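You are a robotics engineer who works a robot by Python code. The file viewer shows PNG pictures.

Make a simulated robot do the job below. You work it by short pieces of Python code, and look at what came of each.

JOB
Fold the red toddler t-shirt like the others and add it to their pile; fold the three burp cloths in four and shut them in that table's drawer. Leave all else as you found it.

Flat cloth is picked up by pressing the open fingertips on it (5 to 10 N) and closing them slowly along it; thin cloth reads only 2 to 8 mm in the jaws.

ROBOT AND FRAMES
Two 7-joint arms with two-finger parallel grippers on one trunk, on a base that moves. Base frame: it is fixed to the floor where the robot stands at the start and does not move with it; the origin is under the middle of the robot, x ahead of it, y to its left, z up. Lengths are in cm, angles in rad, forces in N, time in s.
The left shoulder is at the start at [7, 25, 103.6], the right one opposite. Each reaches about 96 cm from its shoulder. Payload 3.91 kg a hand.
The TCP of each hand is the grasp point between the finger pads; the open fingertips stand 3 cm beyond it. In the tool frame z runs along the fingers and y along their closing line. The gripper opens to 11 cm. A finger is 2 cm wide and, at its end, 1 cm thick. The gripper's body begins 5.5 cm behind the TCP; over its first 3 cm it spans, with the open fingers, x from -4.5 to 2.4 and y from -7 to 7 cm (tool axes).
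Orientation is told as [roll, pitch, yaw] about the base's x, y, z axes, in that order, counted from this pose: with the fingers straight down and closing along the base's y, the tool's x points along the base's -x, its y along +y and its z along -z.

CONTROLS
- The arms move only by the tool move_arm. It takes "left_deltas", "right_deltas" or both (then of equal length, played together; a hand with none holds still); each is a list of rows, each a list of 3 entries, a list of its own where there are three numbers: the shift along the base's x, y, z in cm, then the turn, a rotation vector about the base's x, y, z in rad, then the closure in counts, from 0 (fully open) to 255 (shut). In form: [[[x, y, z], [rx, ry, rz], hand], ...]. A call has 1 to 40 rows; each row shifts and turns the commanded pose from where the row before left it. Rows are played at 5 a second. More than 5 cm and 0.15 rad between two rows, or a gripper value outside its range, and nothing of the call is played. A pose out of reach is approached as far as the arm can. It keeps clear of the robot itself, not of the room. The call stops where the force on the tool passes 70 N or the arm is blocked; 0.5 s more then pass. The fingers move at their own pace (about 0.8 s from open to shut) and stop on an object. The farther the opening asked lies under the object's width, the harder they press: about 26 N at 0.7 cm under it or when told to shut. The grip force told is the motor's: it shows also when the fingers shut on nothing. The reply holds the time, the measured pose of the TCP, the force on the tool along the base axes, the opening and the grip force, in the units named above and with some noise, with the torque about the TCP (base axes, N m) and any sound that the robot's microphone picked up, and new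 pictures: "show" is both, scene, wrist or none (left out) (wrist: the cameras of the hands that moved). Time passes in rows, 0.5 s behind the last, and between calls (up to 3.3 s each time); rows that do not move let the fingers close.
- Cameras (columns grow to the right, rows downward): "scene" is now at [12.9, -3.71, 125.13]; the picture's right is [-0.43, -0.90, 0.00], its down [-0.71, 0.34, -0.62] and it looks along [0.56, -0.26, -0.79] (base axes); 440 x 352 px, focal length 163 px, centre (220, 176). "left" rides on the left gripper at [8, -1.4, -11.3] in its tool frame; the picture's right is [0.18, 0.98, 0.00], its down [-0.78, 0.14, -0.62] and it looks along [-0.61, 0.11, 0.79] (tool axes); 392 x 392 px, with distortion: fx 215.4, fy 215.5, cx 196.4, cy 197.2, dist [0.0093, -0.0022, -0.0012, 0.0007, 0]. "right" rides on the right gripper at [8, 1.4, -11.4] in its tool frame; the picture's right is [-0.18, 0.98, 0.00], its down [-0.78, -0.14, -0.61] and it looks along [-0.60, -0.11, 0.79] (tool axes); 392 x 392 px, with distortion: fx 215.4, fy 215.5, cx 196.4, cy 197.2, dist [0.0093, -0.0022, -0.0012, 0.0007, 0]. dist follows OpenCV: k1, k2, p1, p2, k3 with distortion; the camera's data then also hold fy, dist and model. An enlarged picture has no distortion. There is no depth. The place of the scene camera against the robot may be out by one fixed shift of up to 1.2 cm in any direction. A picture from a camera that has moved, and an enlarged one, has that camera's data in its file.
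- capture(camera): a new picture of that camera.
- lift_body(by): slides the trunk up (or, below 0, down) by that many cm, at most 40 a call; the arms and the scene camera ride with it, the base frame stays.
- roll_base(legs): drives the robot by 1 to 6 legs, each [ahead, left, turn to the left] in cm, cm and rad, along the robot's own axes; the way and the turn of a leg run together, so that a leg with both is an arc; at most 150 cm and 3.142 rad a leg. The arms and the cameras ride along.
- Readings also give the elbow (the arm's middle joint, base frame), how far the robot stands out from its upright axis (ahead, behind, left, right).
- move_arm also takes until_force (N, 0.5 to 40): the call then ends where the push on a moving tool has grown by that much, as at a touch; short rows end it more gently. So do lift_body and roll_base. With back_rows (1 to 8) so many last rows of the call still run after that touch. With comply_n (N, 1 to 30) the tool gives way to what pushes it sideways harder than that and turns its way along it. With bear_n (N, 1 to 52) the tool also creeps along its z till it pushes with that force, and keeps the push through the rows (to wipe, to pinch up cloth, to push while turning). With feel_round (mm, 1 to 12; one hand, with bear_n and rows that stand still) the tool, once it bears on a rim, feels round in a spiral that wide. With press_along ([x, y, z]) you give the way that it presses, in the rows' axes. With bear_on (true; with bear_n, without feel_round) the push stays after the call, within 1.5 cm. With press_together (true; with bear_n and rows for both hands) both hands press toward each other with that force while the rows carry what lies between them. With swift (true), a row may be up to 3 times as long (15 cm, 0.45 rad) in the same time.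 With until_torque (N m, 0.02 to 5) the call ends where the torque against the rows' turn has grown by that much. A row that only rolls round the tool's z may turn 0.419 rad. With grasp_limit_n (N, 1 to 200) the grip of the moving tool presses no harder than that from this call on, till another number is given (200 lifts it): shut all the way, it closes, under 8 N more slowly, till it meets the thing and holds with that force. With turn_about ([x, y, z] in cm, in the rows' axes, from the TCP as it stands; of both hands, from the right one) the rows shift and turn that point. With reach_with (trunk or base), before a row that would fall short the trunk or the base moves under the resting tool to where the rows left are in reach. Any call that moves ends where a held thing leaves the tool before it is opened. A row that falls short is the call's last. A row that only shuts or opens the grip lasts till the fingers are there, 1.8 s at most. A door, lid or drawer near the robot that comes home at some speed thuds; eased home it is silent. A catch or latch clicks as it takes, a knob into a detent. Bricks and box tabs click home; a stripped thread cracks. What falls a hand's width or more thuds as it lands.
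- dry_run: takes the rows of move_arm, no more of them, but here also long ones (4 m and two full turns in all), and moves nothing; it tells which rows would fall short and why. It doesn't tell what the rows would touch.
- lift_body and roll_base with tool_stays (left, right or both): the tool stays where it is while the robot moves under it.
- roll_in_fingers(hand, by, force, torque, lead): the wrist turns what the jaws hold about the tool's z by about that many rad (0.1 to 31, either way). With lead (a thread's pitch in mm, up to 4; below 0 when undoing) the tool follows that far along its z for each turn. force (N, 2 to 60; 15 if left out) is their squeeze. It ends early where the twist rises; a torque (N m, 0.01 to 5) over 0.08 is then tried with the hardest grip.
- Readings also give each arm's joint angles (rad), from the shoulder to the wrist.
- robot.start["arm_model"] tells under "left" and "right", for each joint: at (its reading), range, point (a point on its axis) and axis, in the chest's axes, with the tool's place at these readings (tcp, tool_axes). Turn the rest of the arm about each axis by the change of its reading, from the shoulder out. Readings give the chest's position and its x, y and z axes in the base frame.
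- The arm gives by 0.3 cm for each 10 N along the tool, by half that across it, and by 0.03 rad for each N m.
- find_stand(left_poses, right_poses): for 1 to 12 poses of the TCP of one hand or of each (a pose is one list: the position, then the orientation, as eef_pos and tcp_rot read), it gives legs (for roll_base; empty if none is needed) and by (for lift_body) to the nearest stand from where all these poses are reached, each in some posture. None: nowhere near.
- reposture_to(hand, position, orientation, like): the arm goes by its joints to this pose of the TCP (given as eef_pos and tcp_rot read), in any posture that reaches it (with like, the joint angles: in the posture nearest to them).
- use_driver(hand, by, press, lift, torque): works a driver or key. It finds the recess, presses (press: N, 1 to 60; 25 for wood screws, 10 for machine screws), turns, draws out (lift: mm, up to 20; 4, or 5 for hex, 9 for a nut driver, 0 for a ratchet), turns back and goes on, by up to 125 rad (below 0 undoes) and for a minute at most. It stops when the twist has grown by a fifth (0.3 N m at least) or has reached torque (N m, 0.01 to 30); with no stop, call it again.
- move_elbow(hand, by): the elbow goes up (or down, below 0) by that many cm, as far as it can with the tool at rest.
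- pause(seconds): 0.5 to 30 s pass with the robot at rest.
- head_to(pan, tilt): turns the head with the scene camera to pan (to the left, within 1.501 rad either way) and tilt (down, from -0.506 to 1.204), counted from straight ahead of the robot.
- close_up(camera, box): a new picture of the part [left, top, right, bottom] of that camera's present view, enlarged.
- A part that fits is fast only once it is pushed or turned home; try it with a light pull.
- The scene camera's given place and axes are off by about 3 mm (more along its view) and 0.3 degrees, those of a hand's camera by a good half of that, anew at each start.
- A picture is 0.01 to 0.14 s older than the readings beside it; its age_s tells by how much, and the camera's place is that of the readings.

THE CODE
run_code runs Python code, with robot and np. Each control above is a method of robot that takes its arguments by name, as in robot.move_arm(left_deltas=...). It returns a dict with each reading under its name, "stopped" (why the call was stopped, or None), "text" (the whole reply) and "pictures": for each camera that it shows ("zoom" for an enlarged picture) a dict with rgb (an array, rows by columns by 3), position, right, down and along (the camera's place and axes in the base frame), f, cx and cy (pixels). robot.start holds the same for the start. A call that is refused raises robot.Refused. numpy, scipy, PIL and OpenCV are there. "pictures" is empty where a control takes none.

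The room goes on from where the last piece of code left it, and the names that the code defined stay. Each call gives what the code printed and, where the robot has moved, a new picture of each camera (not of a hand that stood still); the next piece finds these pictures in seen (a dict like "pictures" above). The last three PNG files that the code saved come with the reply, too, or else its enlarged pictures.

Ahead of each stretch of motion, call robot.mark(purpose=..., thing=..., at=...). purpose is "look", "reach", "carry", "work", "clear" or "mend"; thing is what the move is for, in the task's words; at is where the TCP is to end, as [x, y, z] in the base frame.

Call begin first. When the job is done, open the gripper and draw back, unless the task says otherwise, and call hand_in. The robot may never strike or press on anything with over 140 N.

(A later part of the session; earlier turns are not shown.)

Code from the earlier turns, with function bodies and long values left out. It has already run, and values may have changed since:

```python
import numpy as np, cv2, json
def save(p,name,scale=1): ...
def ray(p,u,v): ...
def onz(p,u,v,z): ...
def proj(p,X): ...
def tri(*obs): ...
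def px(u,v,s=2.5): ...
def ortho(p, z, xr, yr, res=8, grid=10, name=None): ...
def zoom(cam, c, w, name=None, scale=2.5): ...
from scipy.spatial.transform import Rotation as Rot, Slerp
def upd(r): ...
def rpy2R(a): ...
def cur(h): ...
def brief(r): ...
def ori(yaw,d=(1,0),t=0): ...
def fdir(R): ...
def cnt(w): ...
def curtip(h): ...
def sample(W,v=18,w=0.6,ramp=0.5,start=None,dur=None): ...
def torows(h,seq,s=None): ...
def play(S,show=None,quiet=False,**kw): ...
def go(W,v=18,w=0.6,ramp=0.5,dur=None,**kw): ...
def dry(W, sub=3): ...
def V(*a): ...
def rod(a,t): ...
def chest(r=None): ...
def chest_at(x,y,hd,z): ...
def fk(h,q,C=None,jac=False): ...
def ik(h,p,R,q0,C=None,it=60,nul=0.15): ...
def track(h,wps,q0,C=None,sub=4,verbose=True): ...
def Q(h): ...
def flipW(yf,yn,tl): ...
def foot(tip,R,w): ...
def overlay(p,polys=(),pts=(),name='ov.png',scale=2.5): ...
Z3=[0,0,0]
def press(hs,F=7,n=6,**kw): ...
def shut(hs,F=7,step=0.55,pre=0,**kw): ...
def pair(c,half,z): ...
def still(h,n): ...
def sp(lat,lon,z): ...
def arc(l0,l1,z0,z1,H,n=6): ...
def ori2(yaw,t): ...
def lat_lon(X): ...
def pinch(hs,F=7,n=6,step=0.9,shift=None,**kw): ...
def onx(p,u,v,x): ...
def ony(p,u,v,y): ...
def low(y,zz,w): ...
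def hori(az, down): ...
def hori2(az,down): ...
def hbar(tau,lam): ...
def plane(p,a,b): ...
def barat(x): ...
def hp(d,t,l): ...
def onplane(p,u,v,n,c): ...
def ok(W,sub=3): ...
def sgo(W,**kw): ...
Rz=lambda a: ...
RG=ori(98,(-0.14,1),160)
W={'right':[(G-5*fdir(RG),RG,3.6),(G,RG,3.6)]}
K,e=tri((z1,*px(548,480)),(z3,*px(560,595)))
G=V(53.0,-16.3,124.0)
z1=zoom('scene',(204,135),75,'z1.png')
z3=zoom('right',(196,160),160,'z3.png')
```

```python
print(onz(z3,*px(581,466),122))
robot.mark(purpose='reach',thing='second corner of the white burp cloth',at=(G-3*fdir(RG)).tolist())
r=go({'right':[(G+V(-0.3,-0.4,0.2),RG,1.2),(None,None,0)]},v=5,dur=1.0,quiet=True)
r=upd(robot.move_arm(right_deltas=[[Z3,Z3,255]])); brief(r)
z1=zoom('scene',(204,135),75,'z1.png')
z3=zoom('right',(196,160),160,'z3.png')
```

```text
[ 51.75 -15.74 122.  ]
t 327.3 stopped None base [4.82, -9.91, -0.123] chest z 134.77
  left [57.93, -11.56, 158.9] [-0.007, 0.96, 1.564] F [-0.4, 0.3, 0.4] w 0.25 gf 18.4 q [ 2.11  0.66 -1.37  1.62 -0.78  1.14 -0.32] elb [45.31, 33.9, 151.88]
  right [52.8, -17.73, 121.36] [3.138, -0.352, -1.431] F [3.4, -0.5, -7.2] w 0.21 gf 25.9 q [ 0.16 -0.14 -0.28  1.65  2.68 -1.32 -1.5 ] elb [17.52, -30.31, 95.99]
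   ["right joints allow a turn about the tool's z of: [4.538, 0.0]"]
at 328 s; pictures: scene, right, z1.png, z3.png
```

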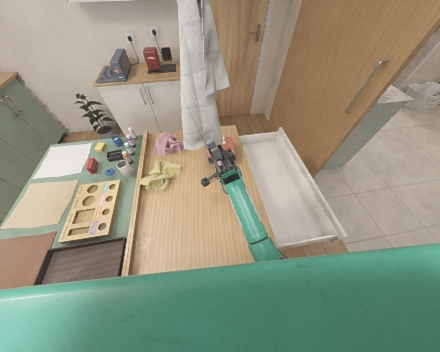

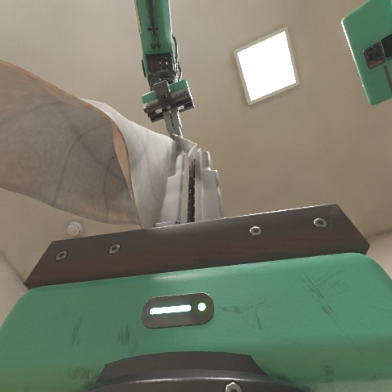

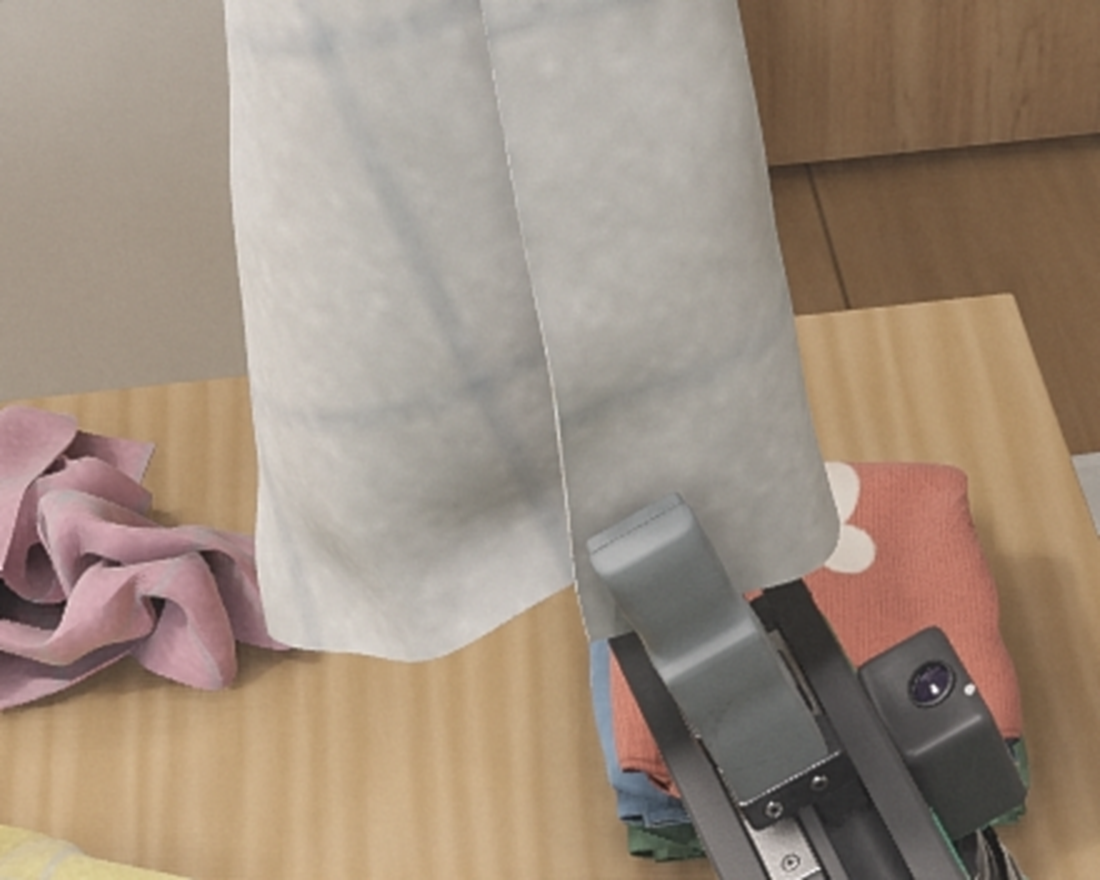

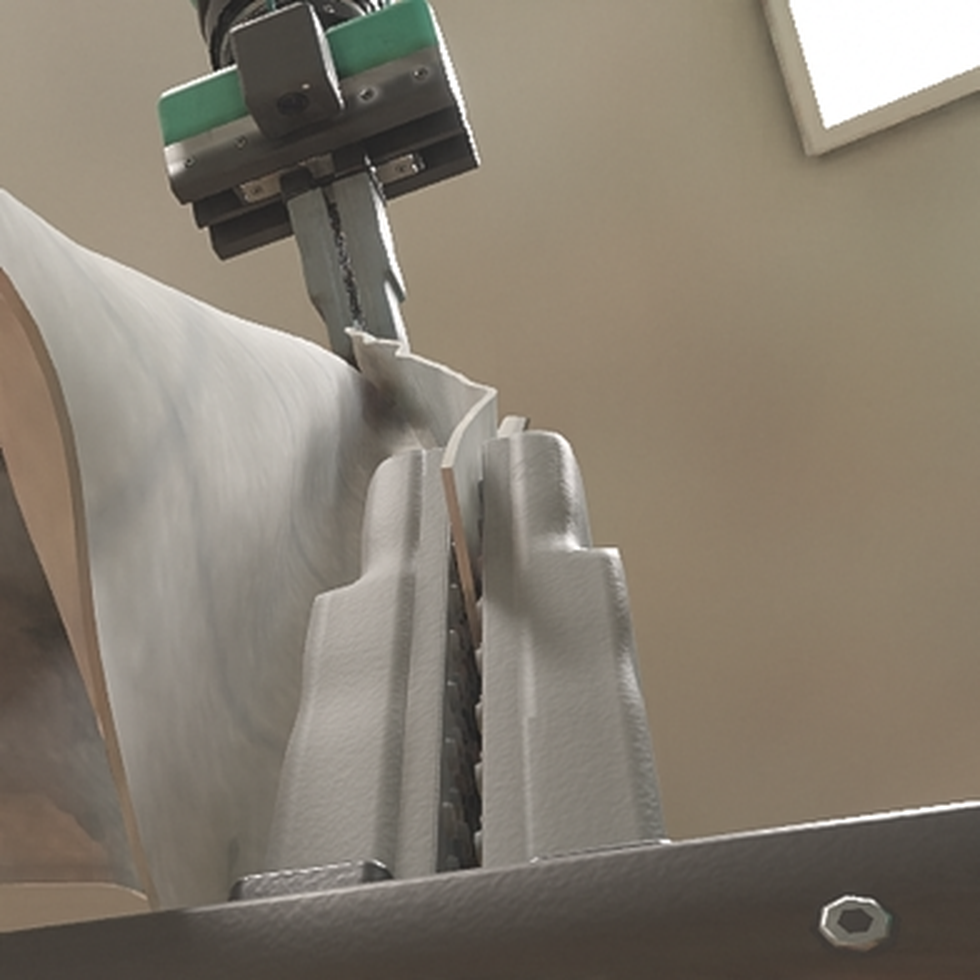

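```python
Ry=lambda a: Rot.from_euler('y',np.radians(a)); Rx=lambda a: Rot.from_euler('x',np.radians(a))
Rflat=ori(160,(0.34,0.94),90)
def RR(rho,tau): return Ry(-rho)*Rx(-tau)*Rflat
def RLf(rho,tau,yaw=0): return Ry(-rho)*Rx(-tau)*Rz(yaw)
print(fdir(RR(30,35)),RR(30,35).apply([-1,0,0]),fdir(RLf(40,25)),RLf(40,25).apply([-1,0,0]))
W={'left':[(V(53,-16,151),ori(45,(0,-1),55),0),(V(49,-10,141),ori(10,(0,-1),52),0),(V(57,-3,127),RLf(20,38),0),(V(64,-2,114),RLf(42,25),0)],
   'right':[(V(62,-22,122),ori(135,(0,1),145),0),(V(68,-27,122),RR(0,-25),0),(V(66,-33,119),RR(15,5),0),(V(64,-35,114),RR(25,30),0)]}
for a,b in zip(W['left'],W['right']): print(np.linalg.norm(a[0]-b[0]).round(1),end=' ')
print()
for h in W: track(h,[curtip(h)]+W[h],Q(h),sub=8)
print(ok(W,sub=8))
```

```text
[ 0.56  0.77 -0.3 ] [ 0.72 -0.28  0.64] [ 0.58 -0.42 -0.69] [-0.77  0.   -0.64]
31.0 31.8 32.3 33.0 
left [ 57.93 -14.02 157.18] q [ 2.07  0.65 -1.32  1.61 -0.82  1.16 -0.31] err 0.0 0.00 elbow [ 46.  34. 151.]
left [ 53. -16. 151.] q [ 1.91  0.67 -1.18  1.86 -1.01  1.09 -0.89] err 0.0 0.00 elbow [ 48.  34. 146.]
left [ 49. -10. 141.] q [ 1.71  0.88 -1.12  2.16 -1.1   1.07 -1.47] err 0.0 0.00 elbow [ 45.  41. 139.]
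left [ 57.  -3. 127.] q [ 1.56  1.04 -1.28  2.24 -1.54  1.07 -1.9 ] err 0.0 0.00 elbow [ 41.  45. 135.]
left [ 64.  -2. 114.] q [ 1.31  0.97 -1.46  2.25 -2.4   1.03 -1.74] err 0.0 0.00 elbow [ 42.  43. 129.]
right [ 52.67 -16.7  124.18] q [ 0.13 -0.25 -0.17  1.64  2.56 -1.38 -1.39] err 0.0 0.00 elbow [ 17. -26.  97.]
right [ 62. -22. 122.] q [ 0.36 -0.17  0.04  1.41  2.36 -1.48 -2.14] err 0.0 0.00 elbow [ 26. -30.  99.]
right [ 68. -27. 122.] q [ 0.43 -0.01  0.12  1.59  1.84 -1.29 -2.61] err 0.0 0.00 elbow [ 27. -37.  99.]
right [ 66. -33. 119.] q [ 0.46  0.23  0.09  1.66  1.69 -1.44 -2.85] err 0.0 0.00 elbow [ 27. -47. 101.]
right [ 64. -35. 114.] q [ 0.35  0.53 -0.11  1.85  1.55 -1.16 -2.98] err 0.0 0.00 elbow [ 20. -57. 103.]
True
at 328 s; pictures: scene
```

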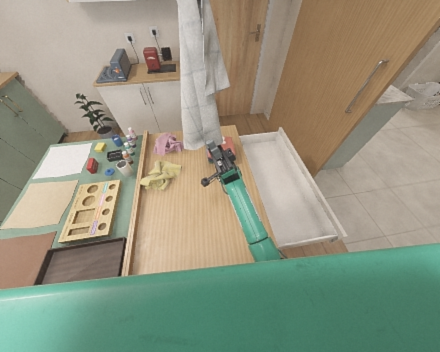

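```python
robot.mark(purpose='work',thing='spread the white burp cloth between the hands',at=[62,-37,115])
r=go(W,v=16,w=0.6)
p=robot.capture(camera='scene')['pictures']['scene']
z1=zoom('scene',(225,160),190,'z1.png')
pr=robot.capture(camera='right')['pictures']['right']; save(pr,'r.png',2)
pl=robot.capture(camera='left')['pictures']['left']; save(pl,'l.png',2)
```

```text
t 334.7 stopped None base [4.82, -9.91, -0.123] chest z 134.59
  left [62.18, -0.74, 116.01] [-0.441, -0.726, 0.003] F [-0.5, 0.0, 0.5] w 0.25 gf 19.1 q [ 1.42  0.98 -1.57  2.26 -2.4   0.99 -1.68] elb [42.11, 43.4, 131.01]
  right [62.5, -37.42, 114.8] [-1.22, 0.583, 2.784] F [2.5, 0.8, -2.8] w 0.21 gf 25.8 q [ 0.34  0.43 -0.02  1.87  1.47 -1.28 -2.97] elb [21.0, -53.4, 101.0]
   ["left joints allow a turn about the tool's z of: [2.094, -5.934]", "right joints allow a turn about the tool's z of: [6.109, 0.0]"]
at 336 s; pictures: scene, right, left, z1.png, r.png, l.png
```

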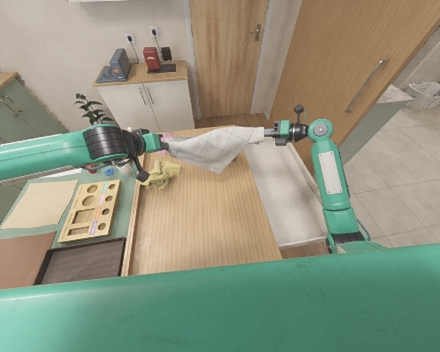

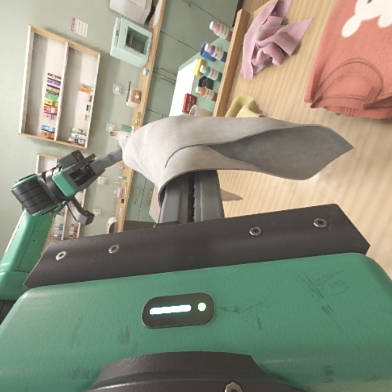

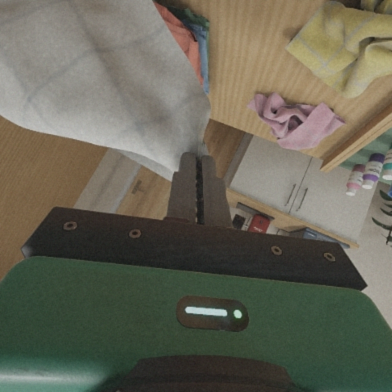

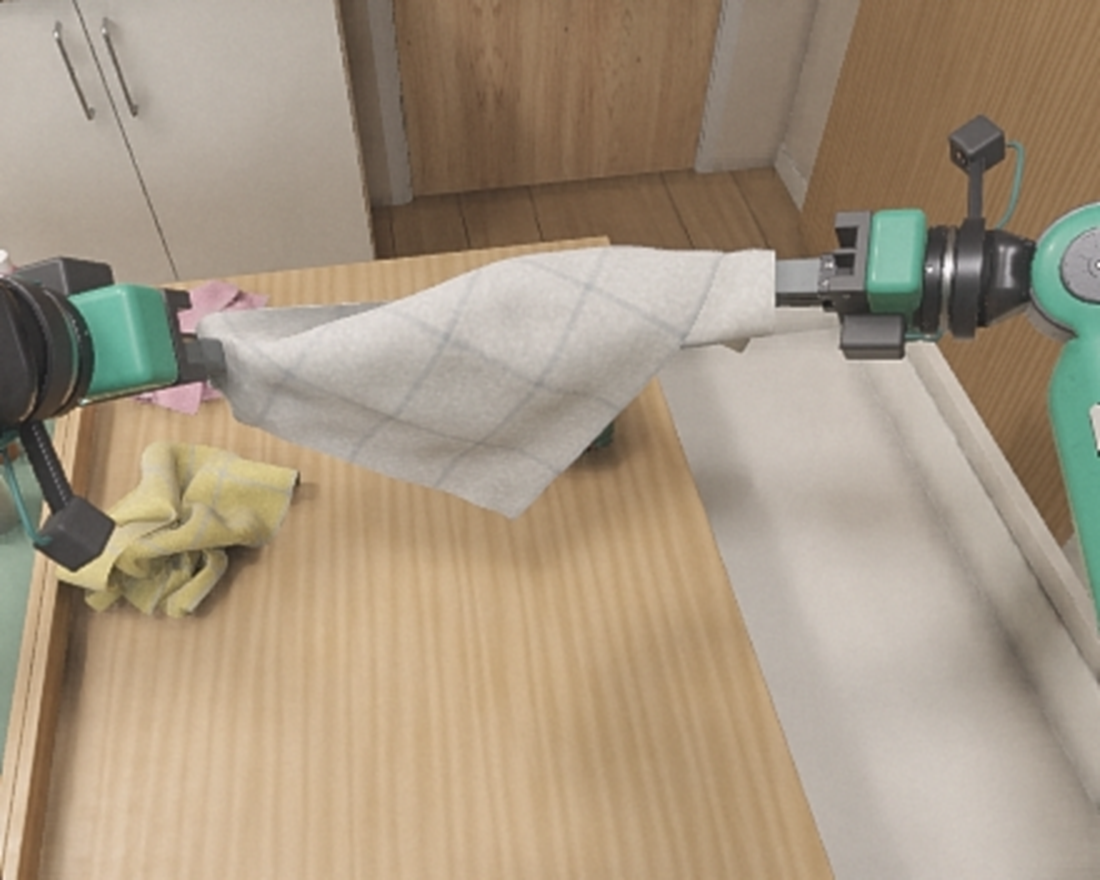

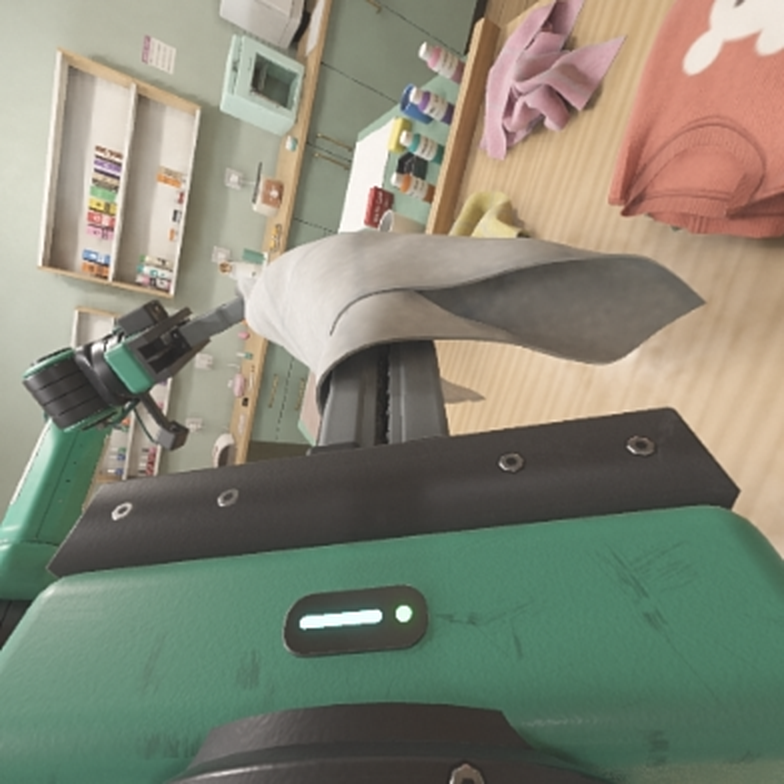

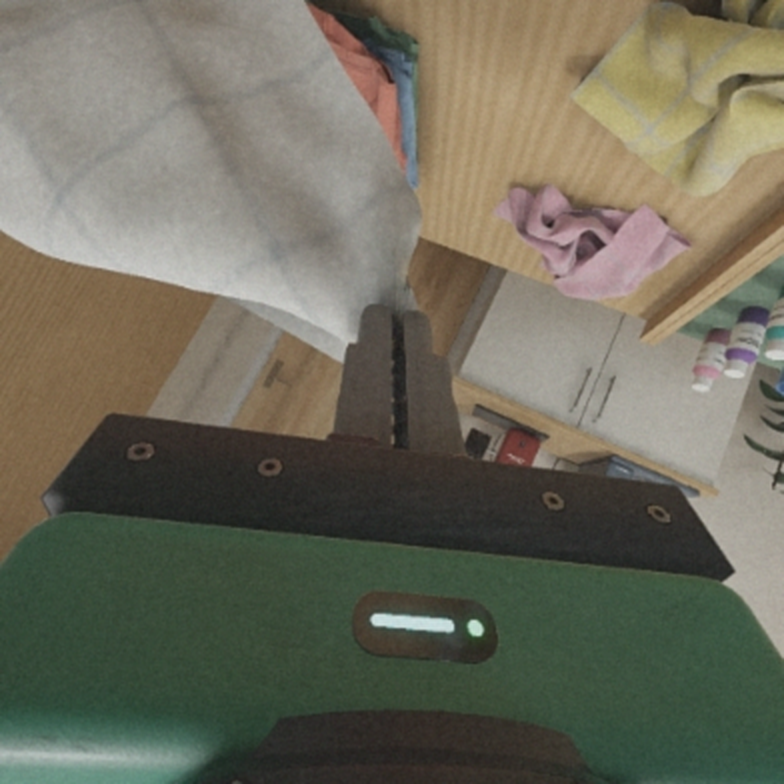

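```python
W={'left':[(V(62,-5,113),RLf(30,25),0),(V(60,-9,111),RLf(20,30),0),(V(60,-8.5,111),None,3),(V(57,0,114),RLf(15,45),3.5),(V(54,8,116),RLf(10,55),3.5)],
   'right':[(V(62,-31,130),ori(170,(.4,1),48),0),(V(60,-23,140),ori(160,(.3,1),38),0),(V(60,-22,141),ori(157,(.3,1),38),0),(V(59,-19,147),ori(100,(.3,1),38),0),(V(58,-17,152),ori(40,(.3,1),40),0)]}
for a,b in zip(W['left'],W['right']): print(np.linalg.norm(a[0]-b[0]).round(1),end=' ')
print()
for h in W: track(h,[curtip(h)]+W[h],Q(h),sub=8)
print(ok(W,sub=8))
```

```text
31.1 32.2 32.9 38.1 44.0 
left [ 63.98  -2.02 113.98] q [ 1.34  0.97 -1.48  2.25 -2.39  1.02 -1.73] err 0.0 0.00 elbow [ 42.  43. 129.]
left [ 62.  -5. 113.] q [ 1.37  0.88 -1.48  2.2  -2.16  1.09 -1.73] err 0.0 0.00 elbow [ 45.  41. 129.]
left [ 60.  -9. 111.] q [ 1.36  0.81 -1.49  2.13 -2.    1.02 -1.73] err 0.0 0.00 elbow [ 46.  38. 129.]
left [ 60.   -8.5 111. ] q [ 1.36  0.82 -1.49  2.14 -1.99  1.02 -1.74] err 0.0 0.00 elbow [ 46.  39. 129.]
left [ 57.   0. 114.] q [ 1.24  1.17 -1.35  2.2  -1.54  0.77 -2.19] err 0.0 0.00 elbow [ 36.  48. 129.]
left [ 54.   8. 116.] q [ 0.77  1.41 -0.89  2.18 -1.03  0.8  -2.68] err 0.0 0.00 elbow [ 26.  53. 130.]
right [ 64.02 -34.98 113.94] q [ 0.36  0.56 -0.14  1.85  1.57 -1.13 -2.97] err 0.0 0.00 elbow [ 20. -58. 104.]
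right [ 62. -31. 130.] q [ 1.12  0.77 -0.66  1.86  1.71 -1.42 -2.13] err 0.0 0.00 elbow [ 33. -65. 123.]
right [ 60. -23. 140.] q [ 1.66  0.67 -1.08  1.76  1.91 -1.45 -1.73] err 0.0 0.00 elbow [ 38. -62. 139.]
right [ 60. -22. 141.] q [ 1.74  0.67 -1.16  1.74  1.96 -1.4  -1.67] err 0.0 0.00 elbow [ 38. -62. 141.]
right [ 59. -19. 147.] q [ 1.88  0.59 -1.19  1.66  2.03 -1.42 -0.63] err 0.0 0.00 elbow [ 39. -60. 146.]
right [ 58. -17. 152.] q [ 1.94  0.53 -1.15  1.6   2.06 -1.45  0.46] err 0.0 0.00 elbow [ 39. -58. 148.]
True
at 336 s; pictures: scene
```

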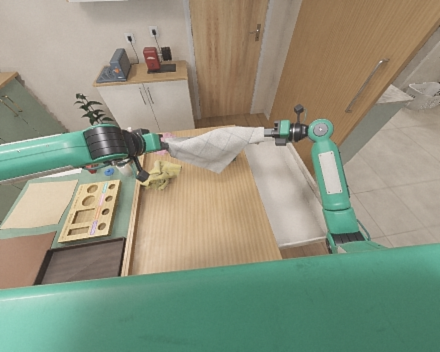

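```python
robot.mark(purpose='mend',thing='white burp cloth draped over its edge',at=[59.5,-25,142.4])
r=go({h:W[h][:2] for h in W},v=18,w=0.6)
z1=zoom('scene',(200,115),230,'z1.png')
pr=robot.capture(camera='right')['pictures']['right']; save(pr,'r.png',2)
pl=robot.capture(camera='left')['pictures']['left']; save(pl,'l.png',2)
```

```text
t 338.5 stopped None base [4.82, -9.91, -0.123] chest z 134.83
  left [59.17, -7.47, 113.42] [-0.519, -0.358, -0.003] F [-0.3, 0.8, 1.0] w 0.25 gf 19.4 q [ 1.41  0.82 -1.56  2.14 -2.01  0.99 -1.7 ] elb [46.5, 38.49, 130.41]
  right [59.48, -24.81, 142.37] [-0.665, -0.037, 2.801] F [0.3, 0.5, -1.4] w 0.21 gf 25.8 q [ 1.4   0.49 -0.68  1.77  1.68 -1.74 -1.64] elb [42.11, -57.3, 130.41]
   ["left joints allow a turn about the tool's z of: [1.396, -5.585]", "right joints allow a turn about the tool's z of: [4.712, -1.222]"]
at 340 s; pictures: scene, right, left, z1.png, r.png, l.png
```

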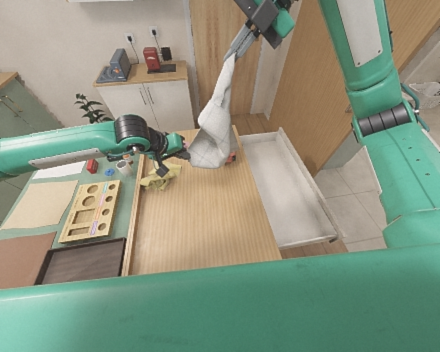

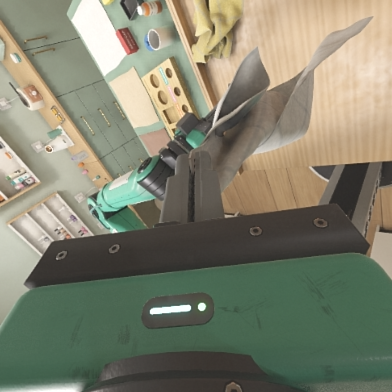

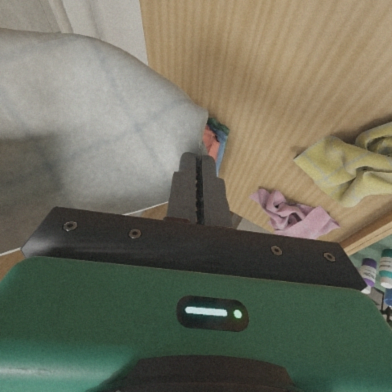

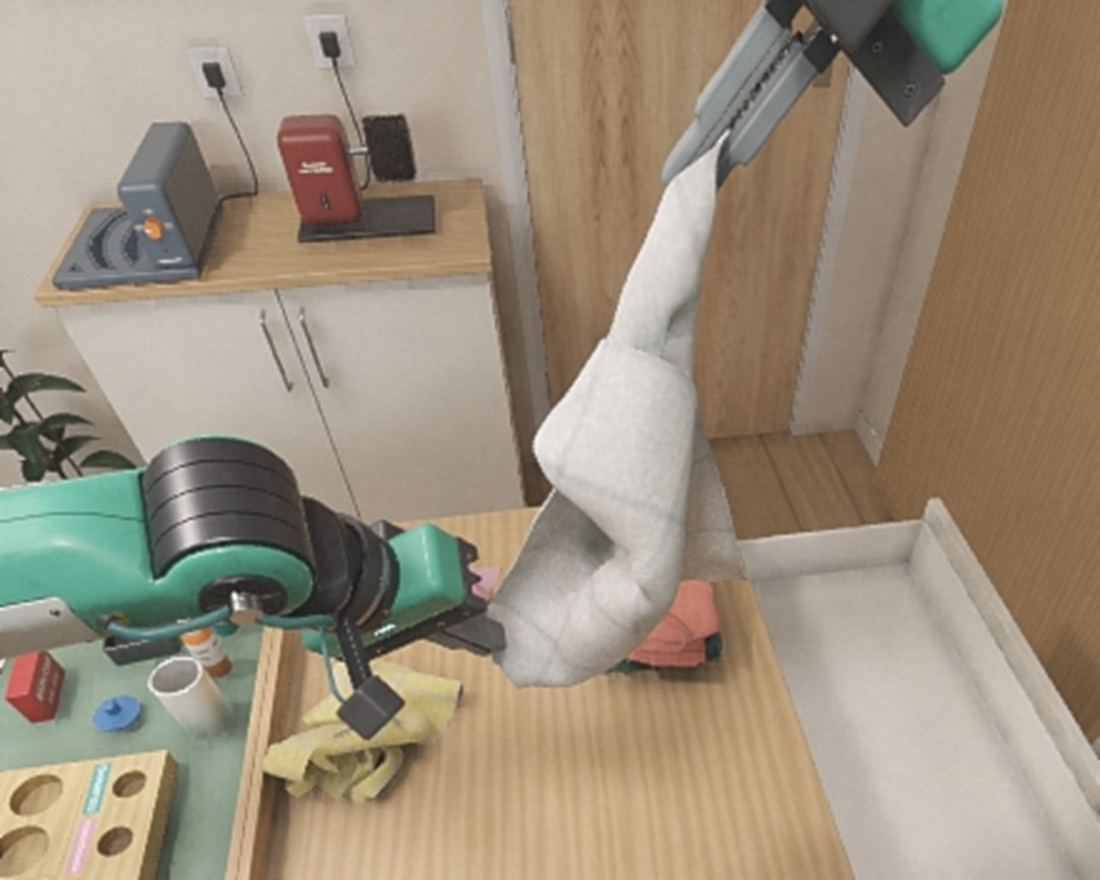

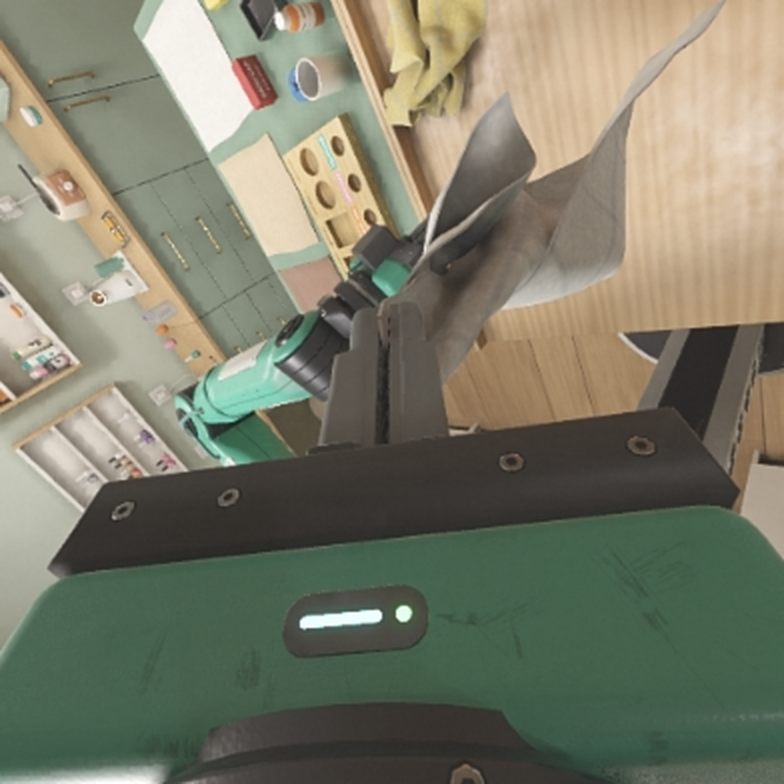

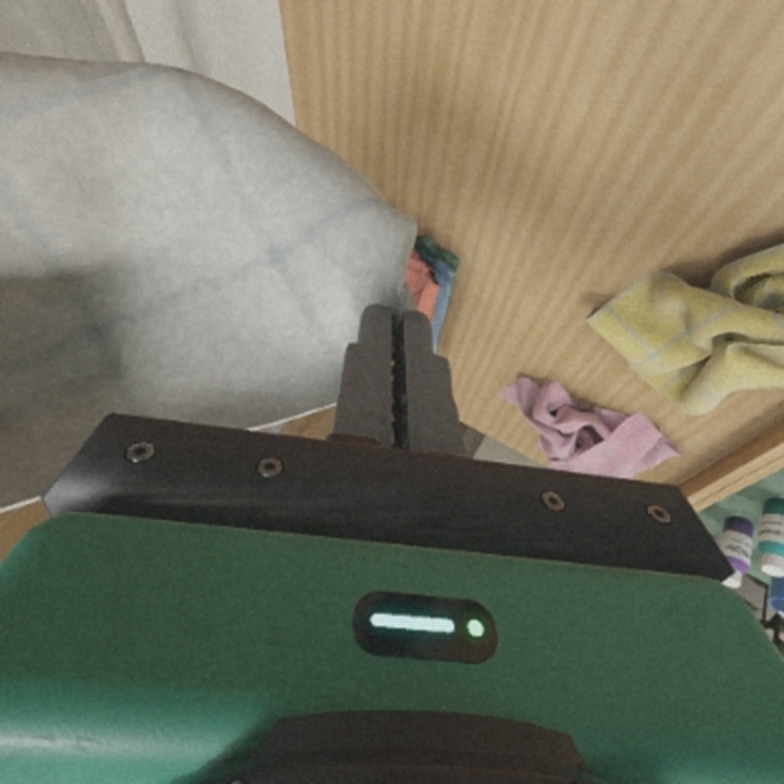

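```python
robot.mark(purpose='mend',thing='white burp cloth: hang it free from the right hand',at=[57.4,-18.9,154.3])
r=go({'left':[(None,None,2.5)]},dur=0.6,quiet=True)
r=go({h:W[h][3:] for h in W},v=18,w=0.7)
p=robot.capture(camera='scene')['pictures']['scene']
z1=zoom('scene',(215,105),230,'z1.png')
pr=robot.capture(camera='right')['pictures']['right']; save(pr,'r.png',2)
pl=robot.capture(camera='left')['pictures']['left']; save(pl,'l.png',2)
```

```text
t 345.6 stopped None base [4.82, -9.9, -0.123] chest z 134.78
  left [53.71, 10.34, 117.63] [-0.958, -0.176, 0.003] F [-0.4, 0.7, 0.4] w 3.33 gf 0.0 q [ 1.25  1.45 -1.41  2.2  -0.96  0.72 -2.74] elb [26.12, 52.69, 132.91]
  right [57.43, -18.81, 154.32] [0.433, -0.567, 0.576] F [0.5, 0.5, -1.6] w 0.21 gf 26.4 q [ 1.7   0.38 -0.77  1.61  1.81 -1.71  0.56] elb [44.11, -53.28, 141.3]
   ["left joints allow a turn about the tool's z of: [0.175, -5.76]", "right joints allow a turn about the tool's z of: [2.967, -3.491]"]
at 347 s; pictures: scene, right, left, z1.png, r.png, l.png
```

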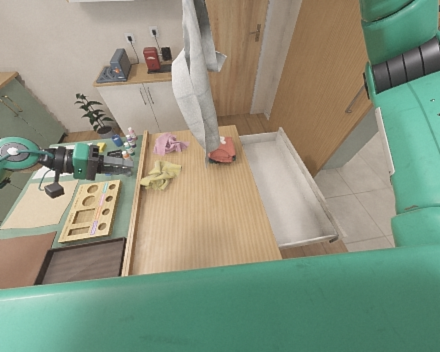

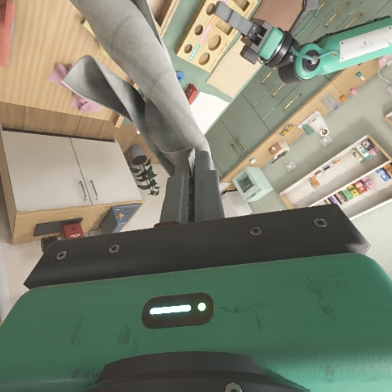

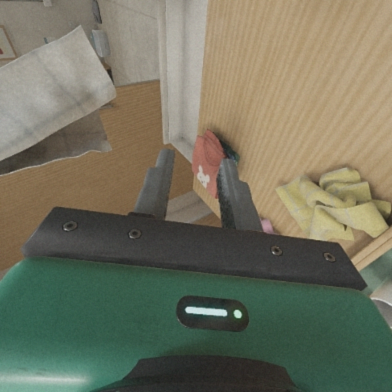

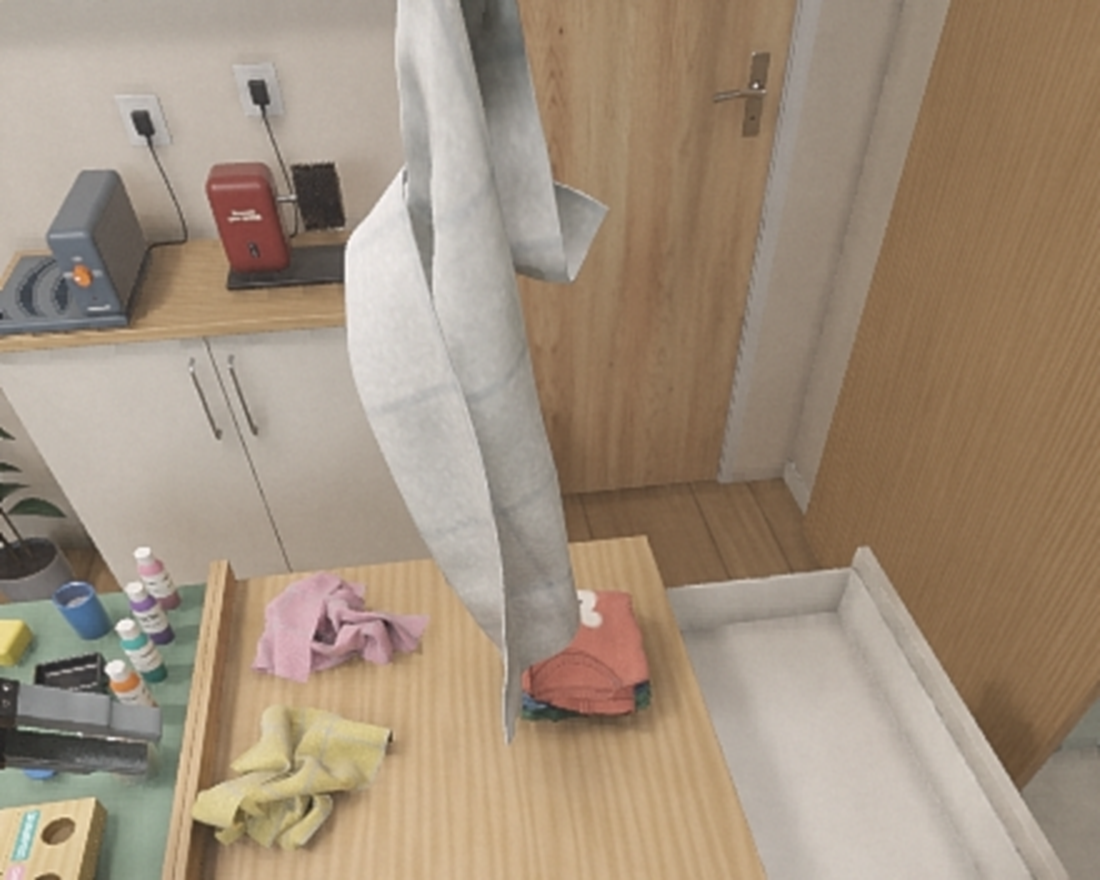

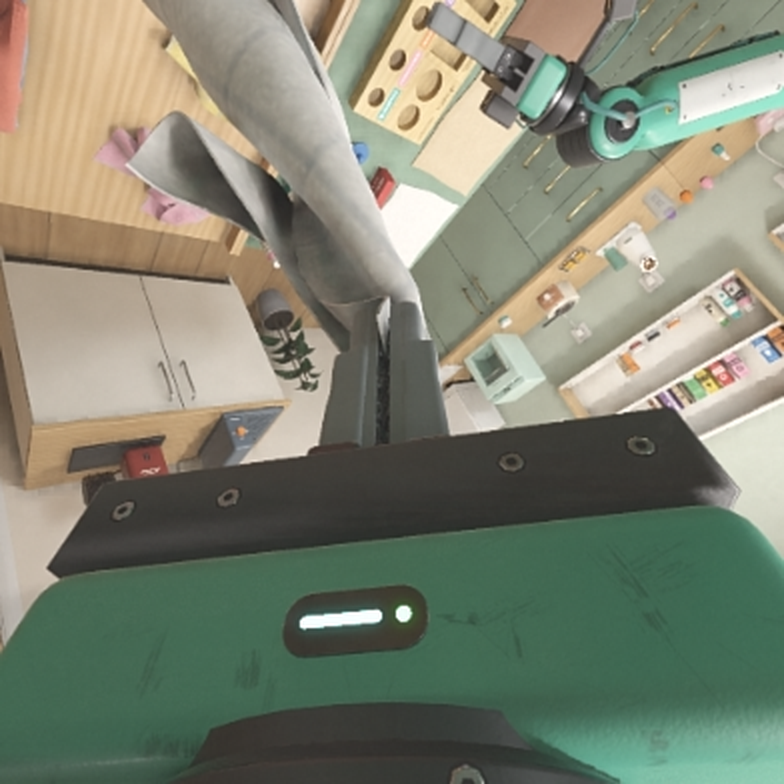

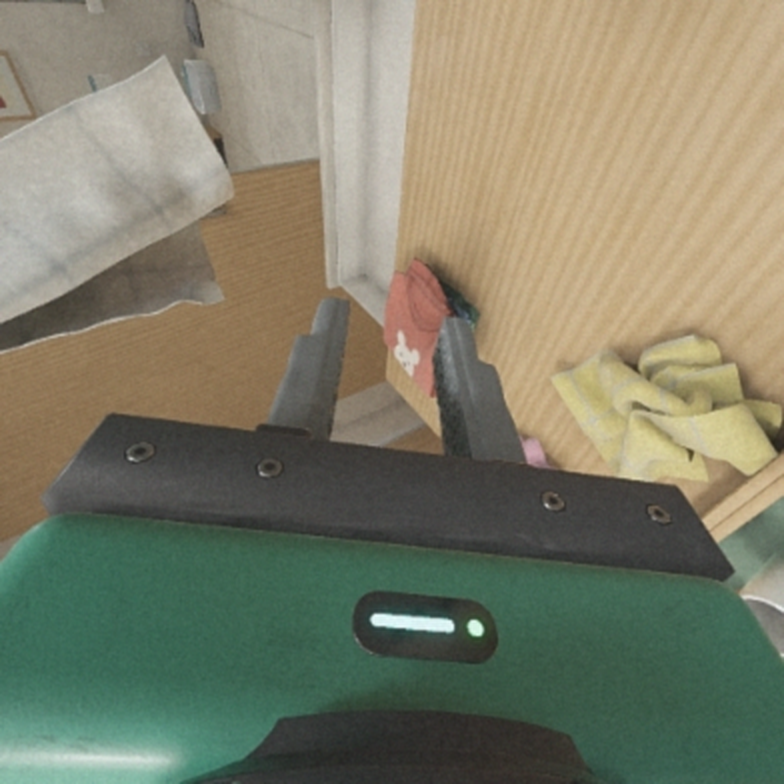

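```python
z1=zoom('scene',(205,115),130,'z1.png')
z2=zoom('scene',(200,45),120,'z2.png')
z3=zoom('left',(75,100),160,'z3.png')
```

```text
at 348 s; pictures: z1.png, z2.png, z3.png
```

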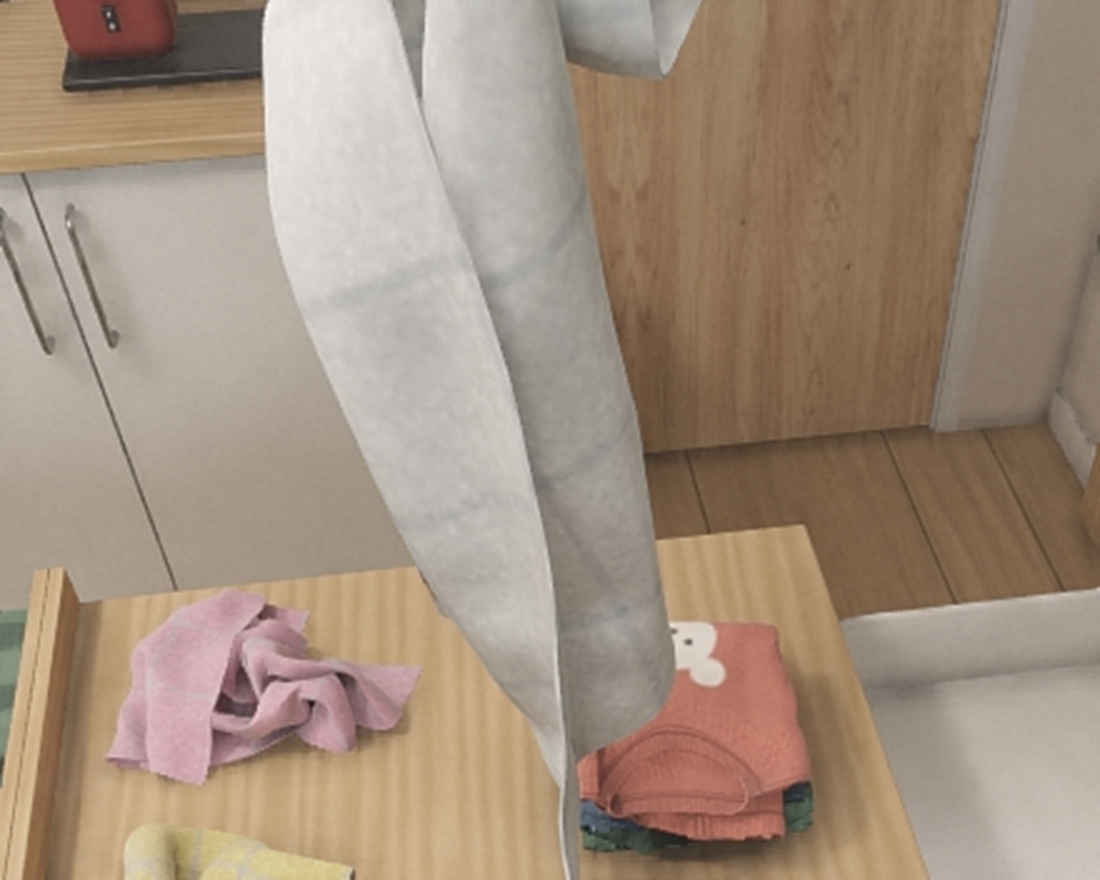

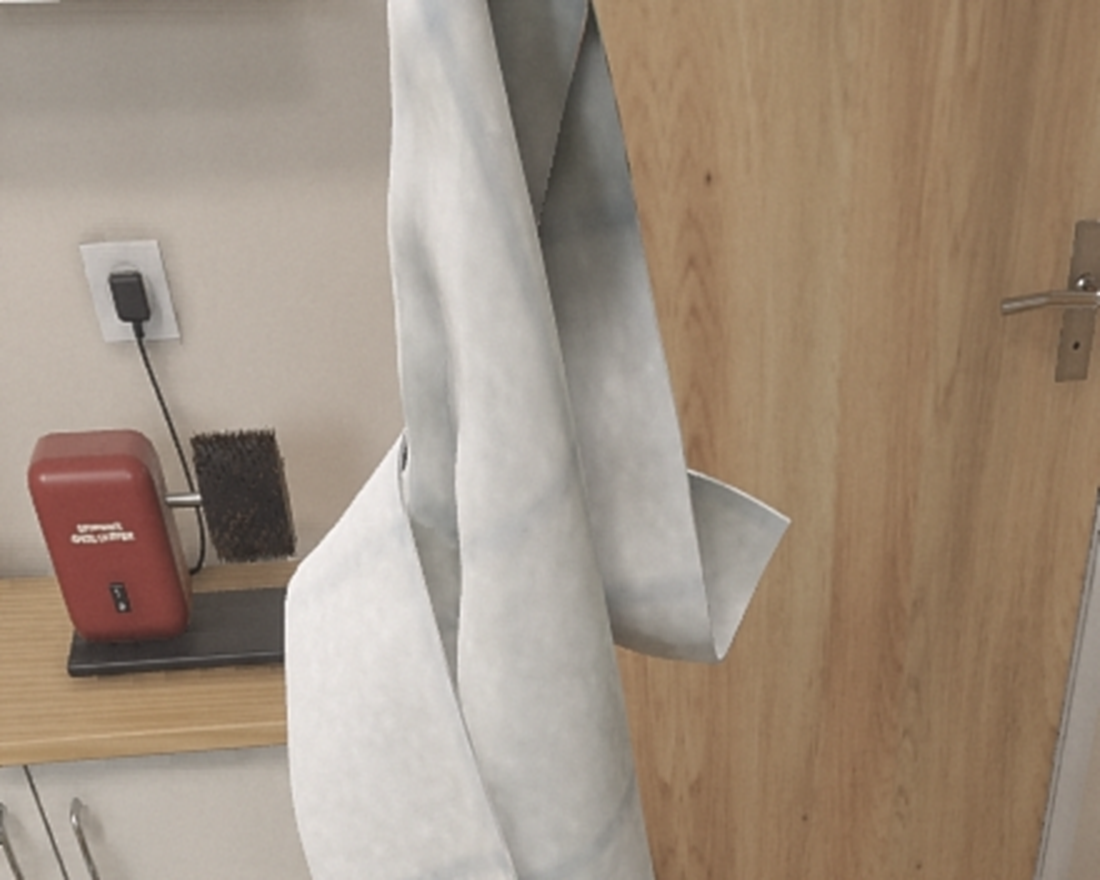

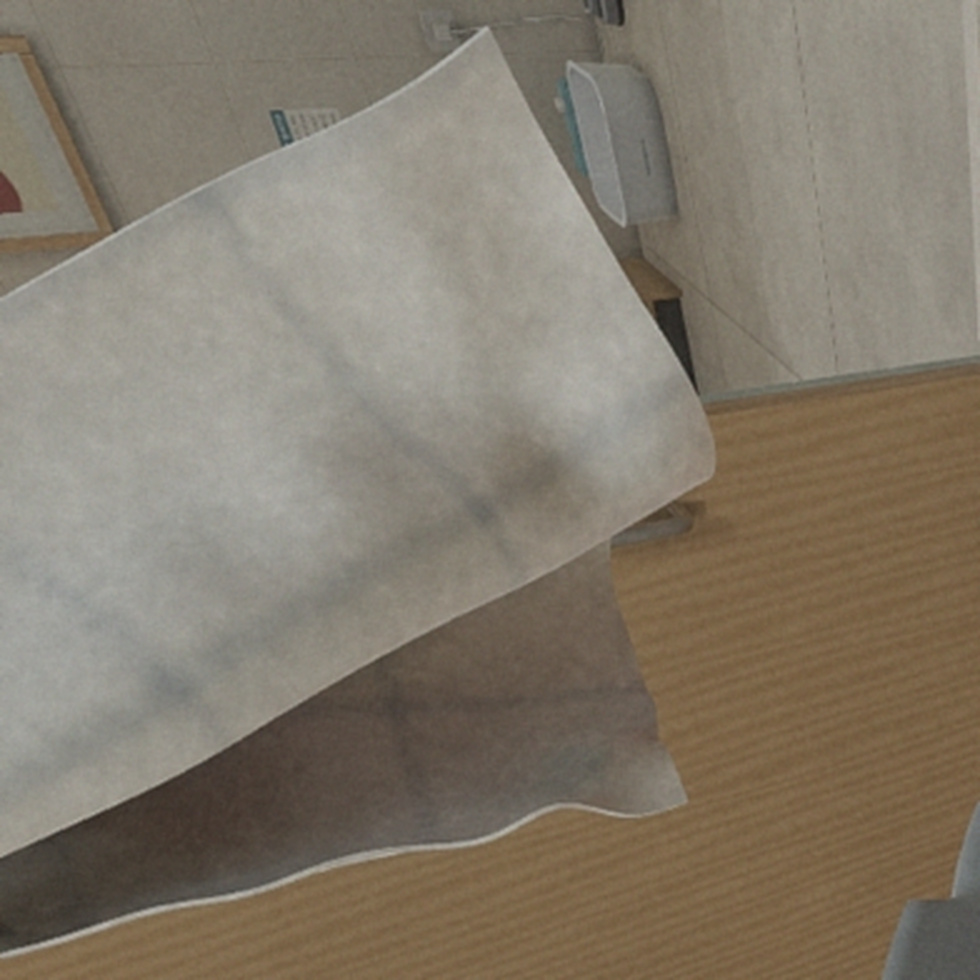

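```python
z4=zoom('right',(140,100),200,'z4.png')
z5=zoom('right',(180,150),90,'z5.png')
z6=zoom('scene',(205,140),70,'z6.png')
print('C',tri((z2,*px(790,521)),(pr,*px(128,165,2))))
```

```text
C (array([ 60.92, -22.91, 141.23]), [0.03, 0.03])
at 348 s; pictures: z4.png, z5.png, z6.png
```

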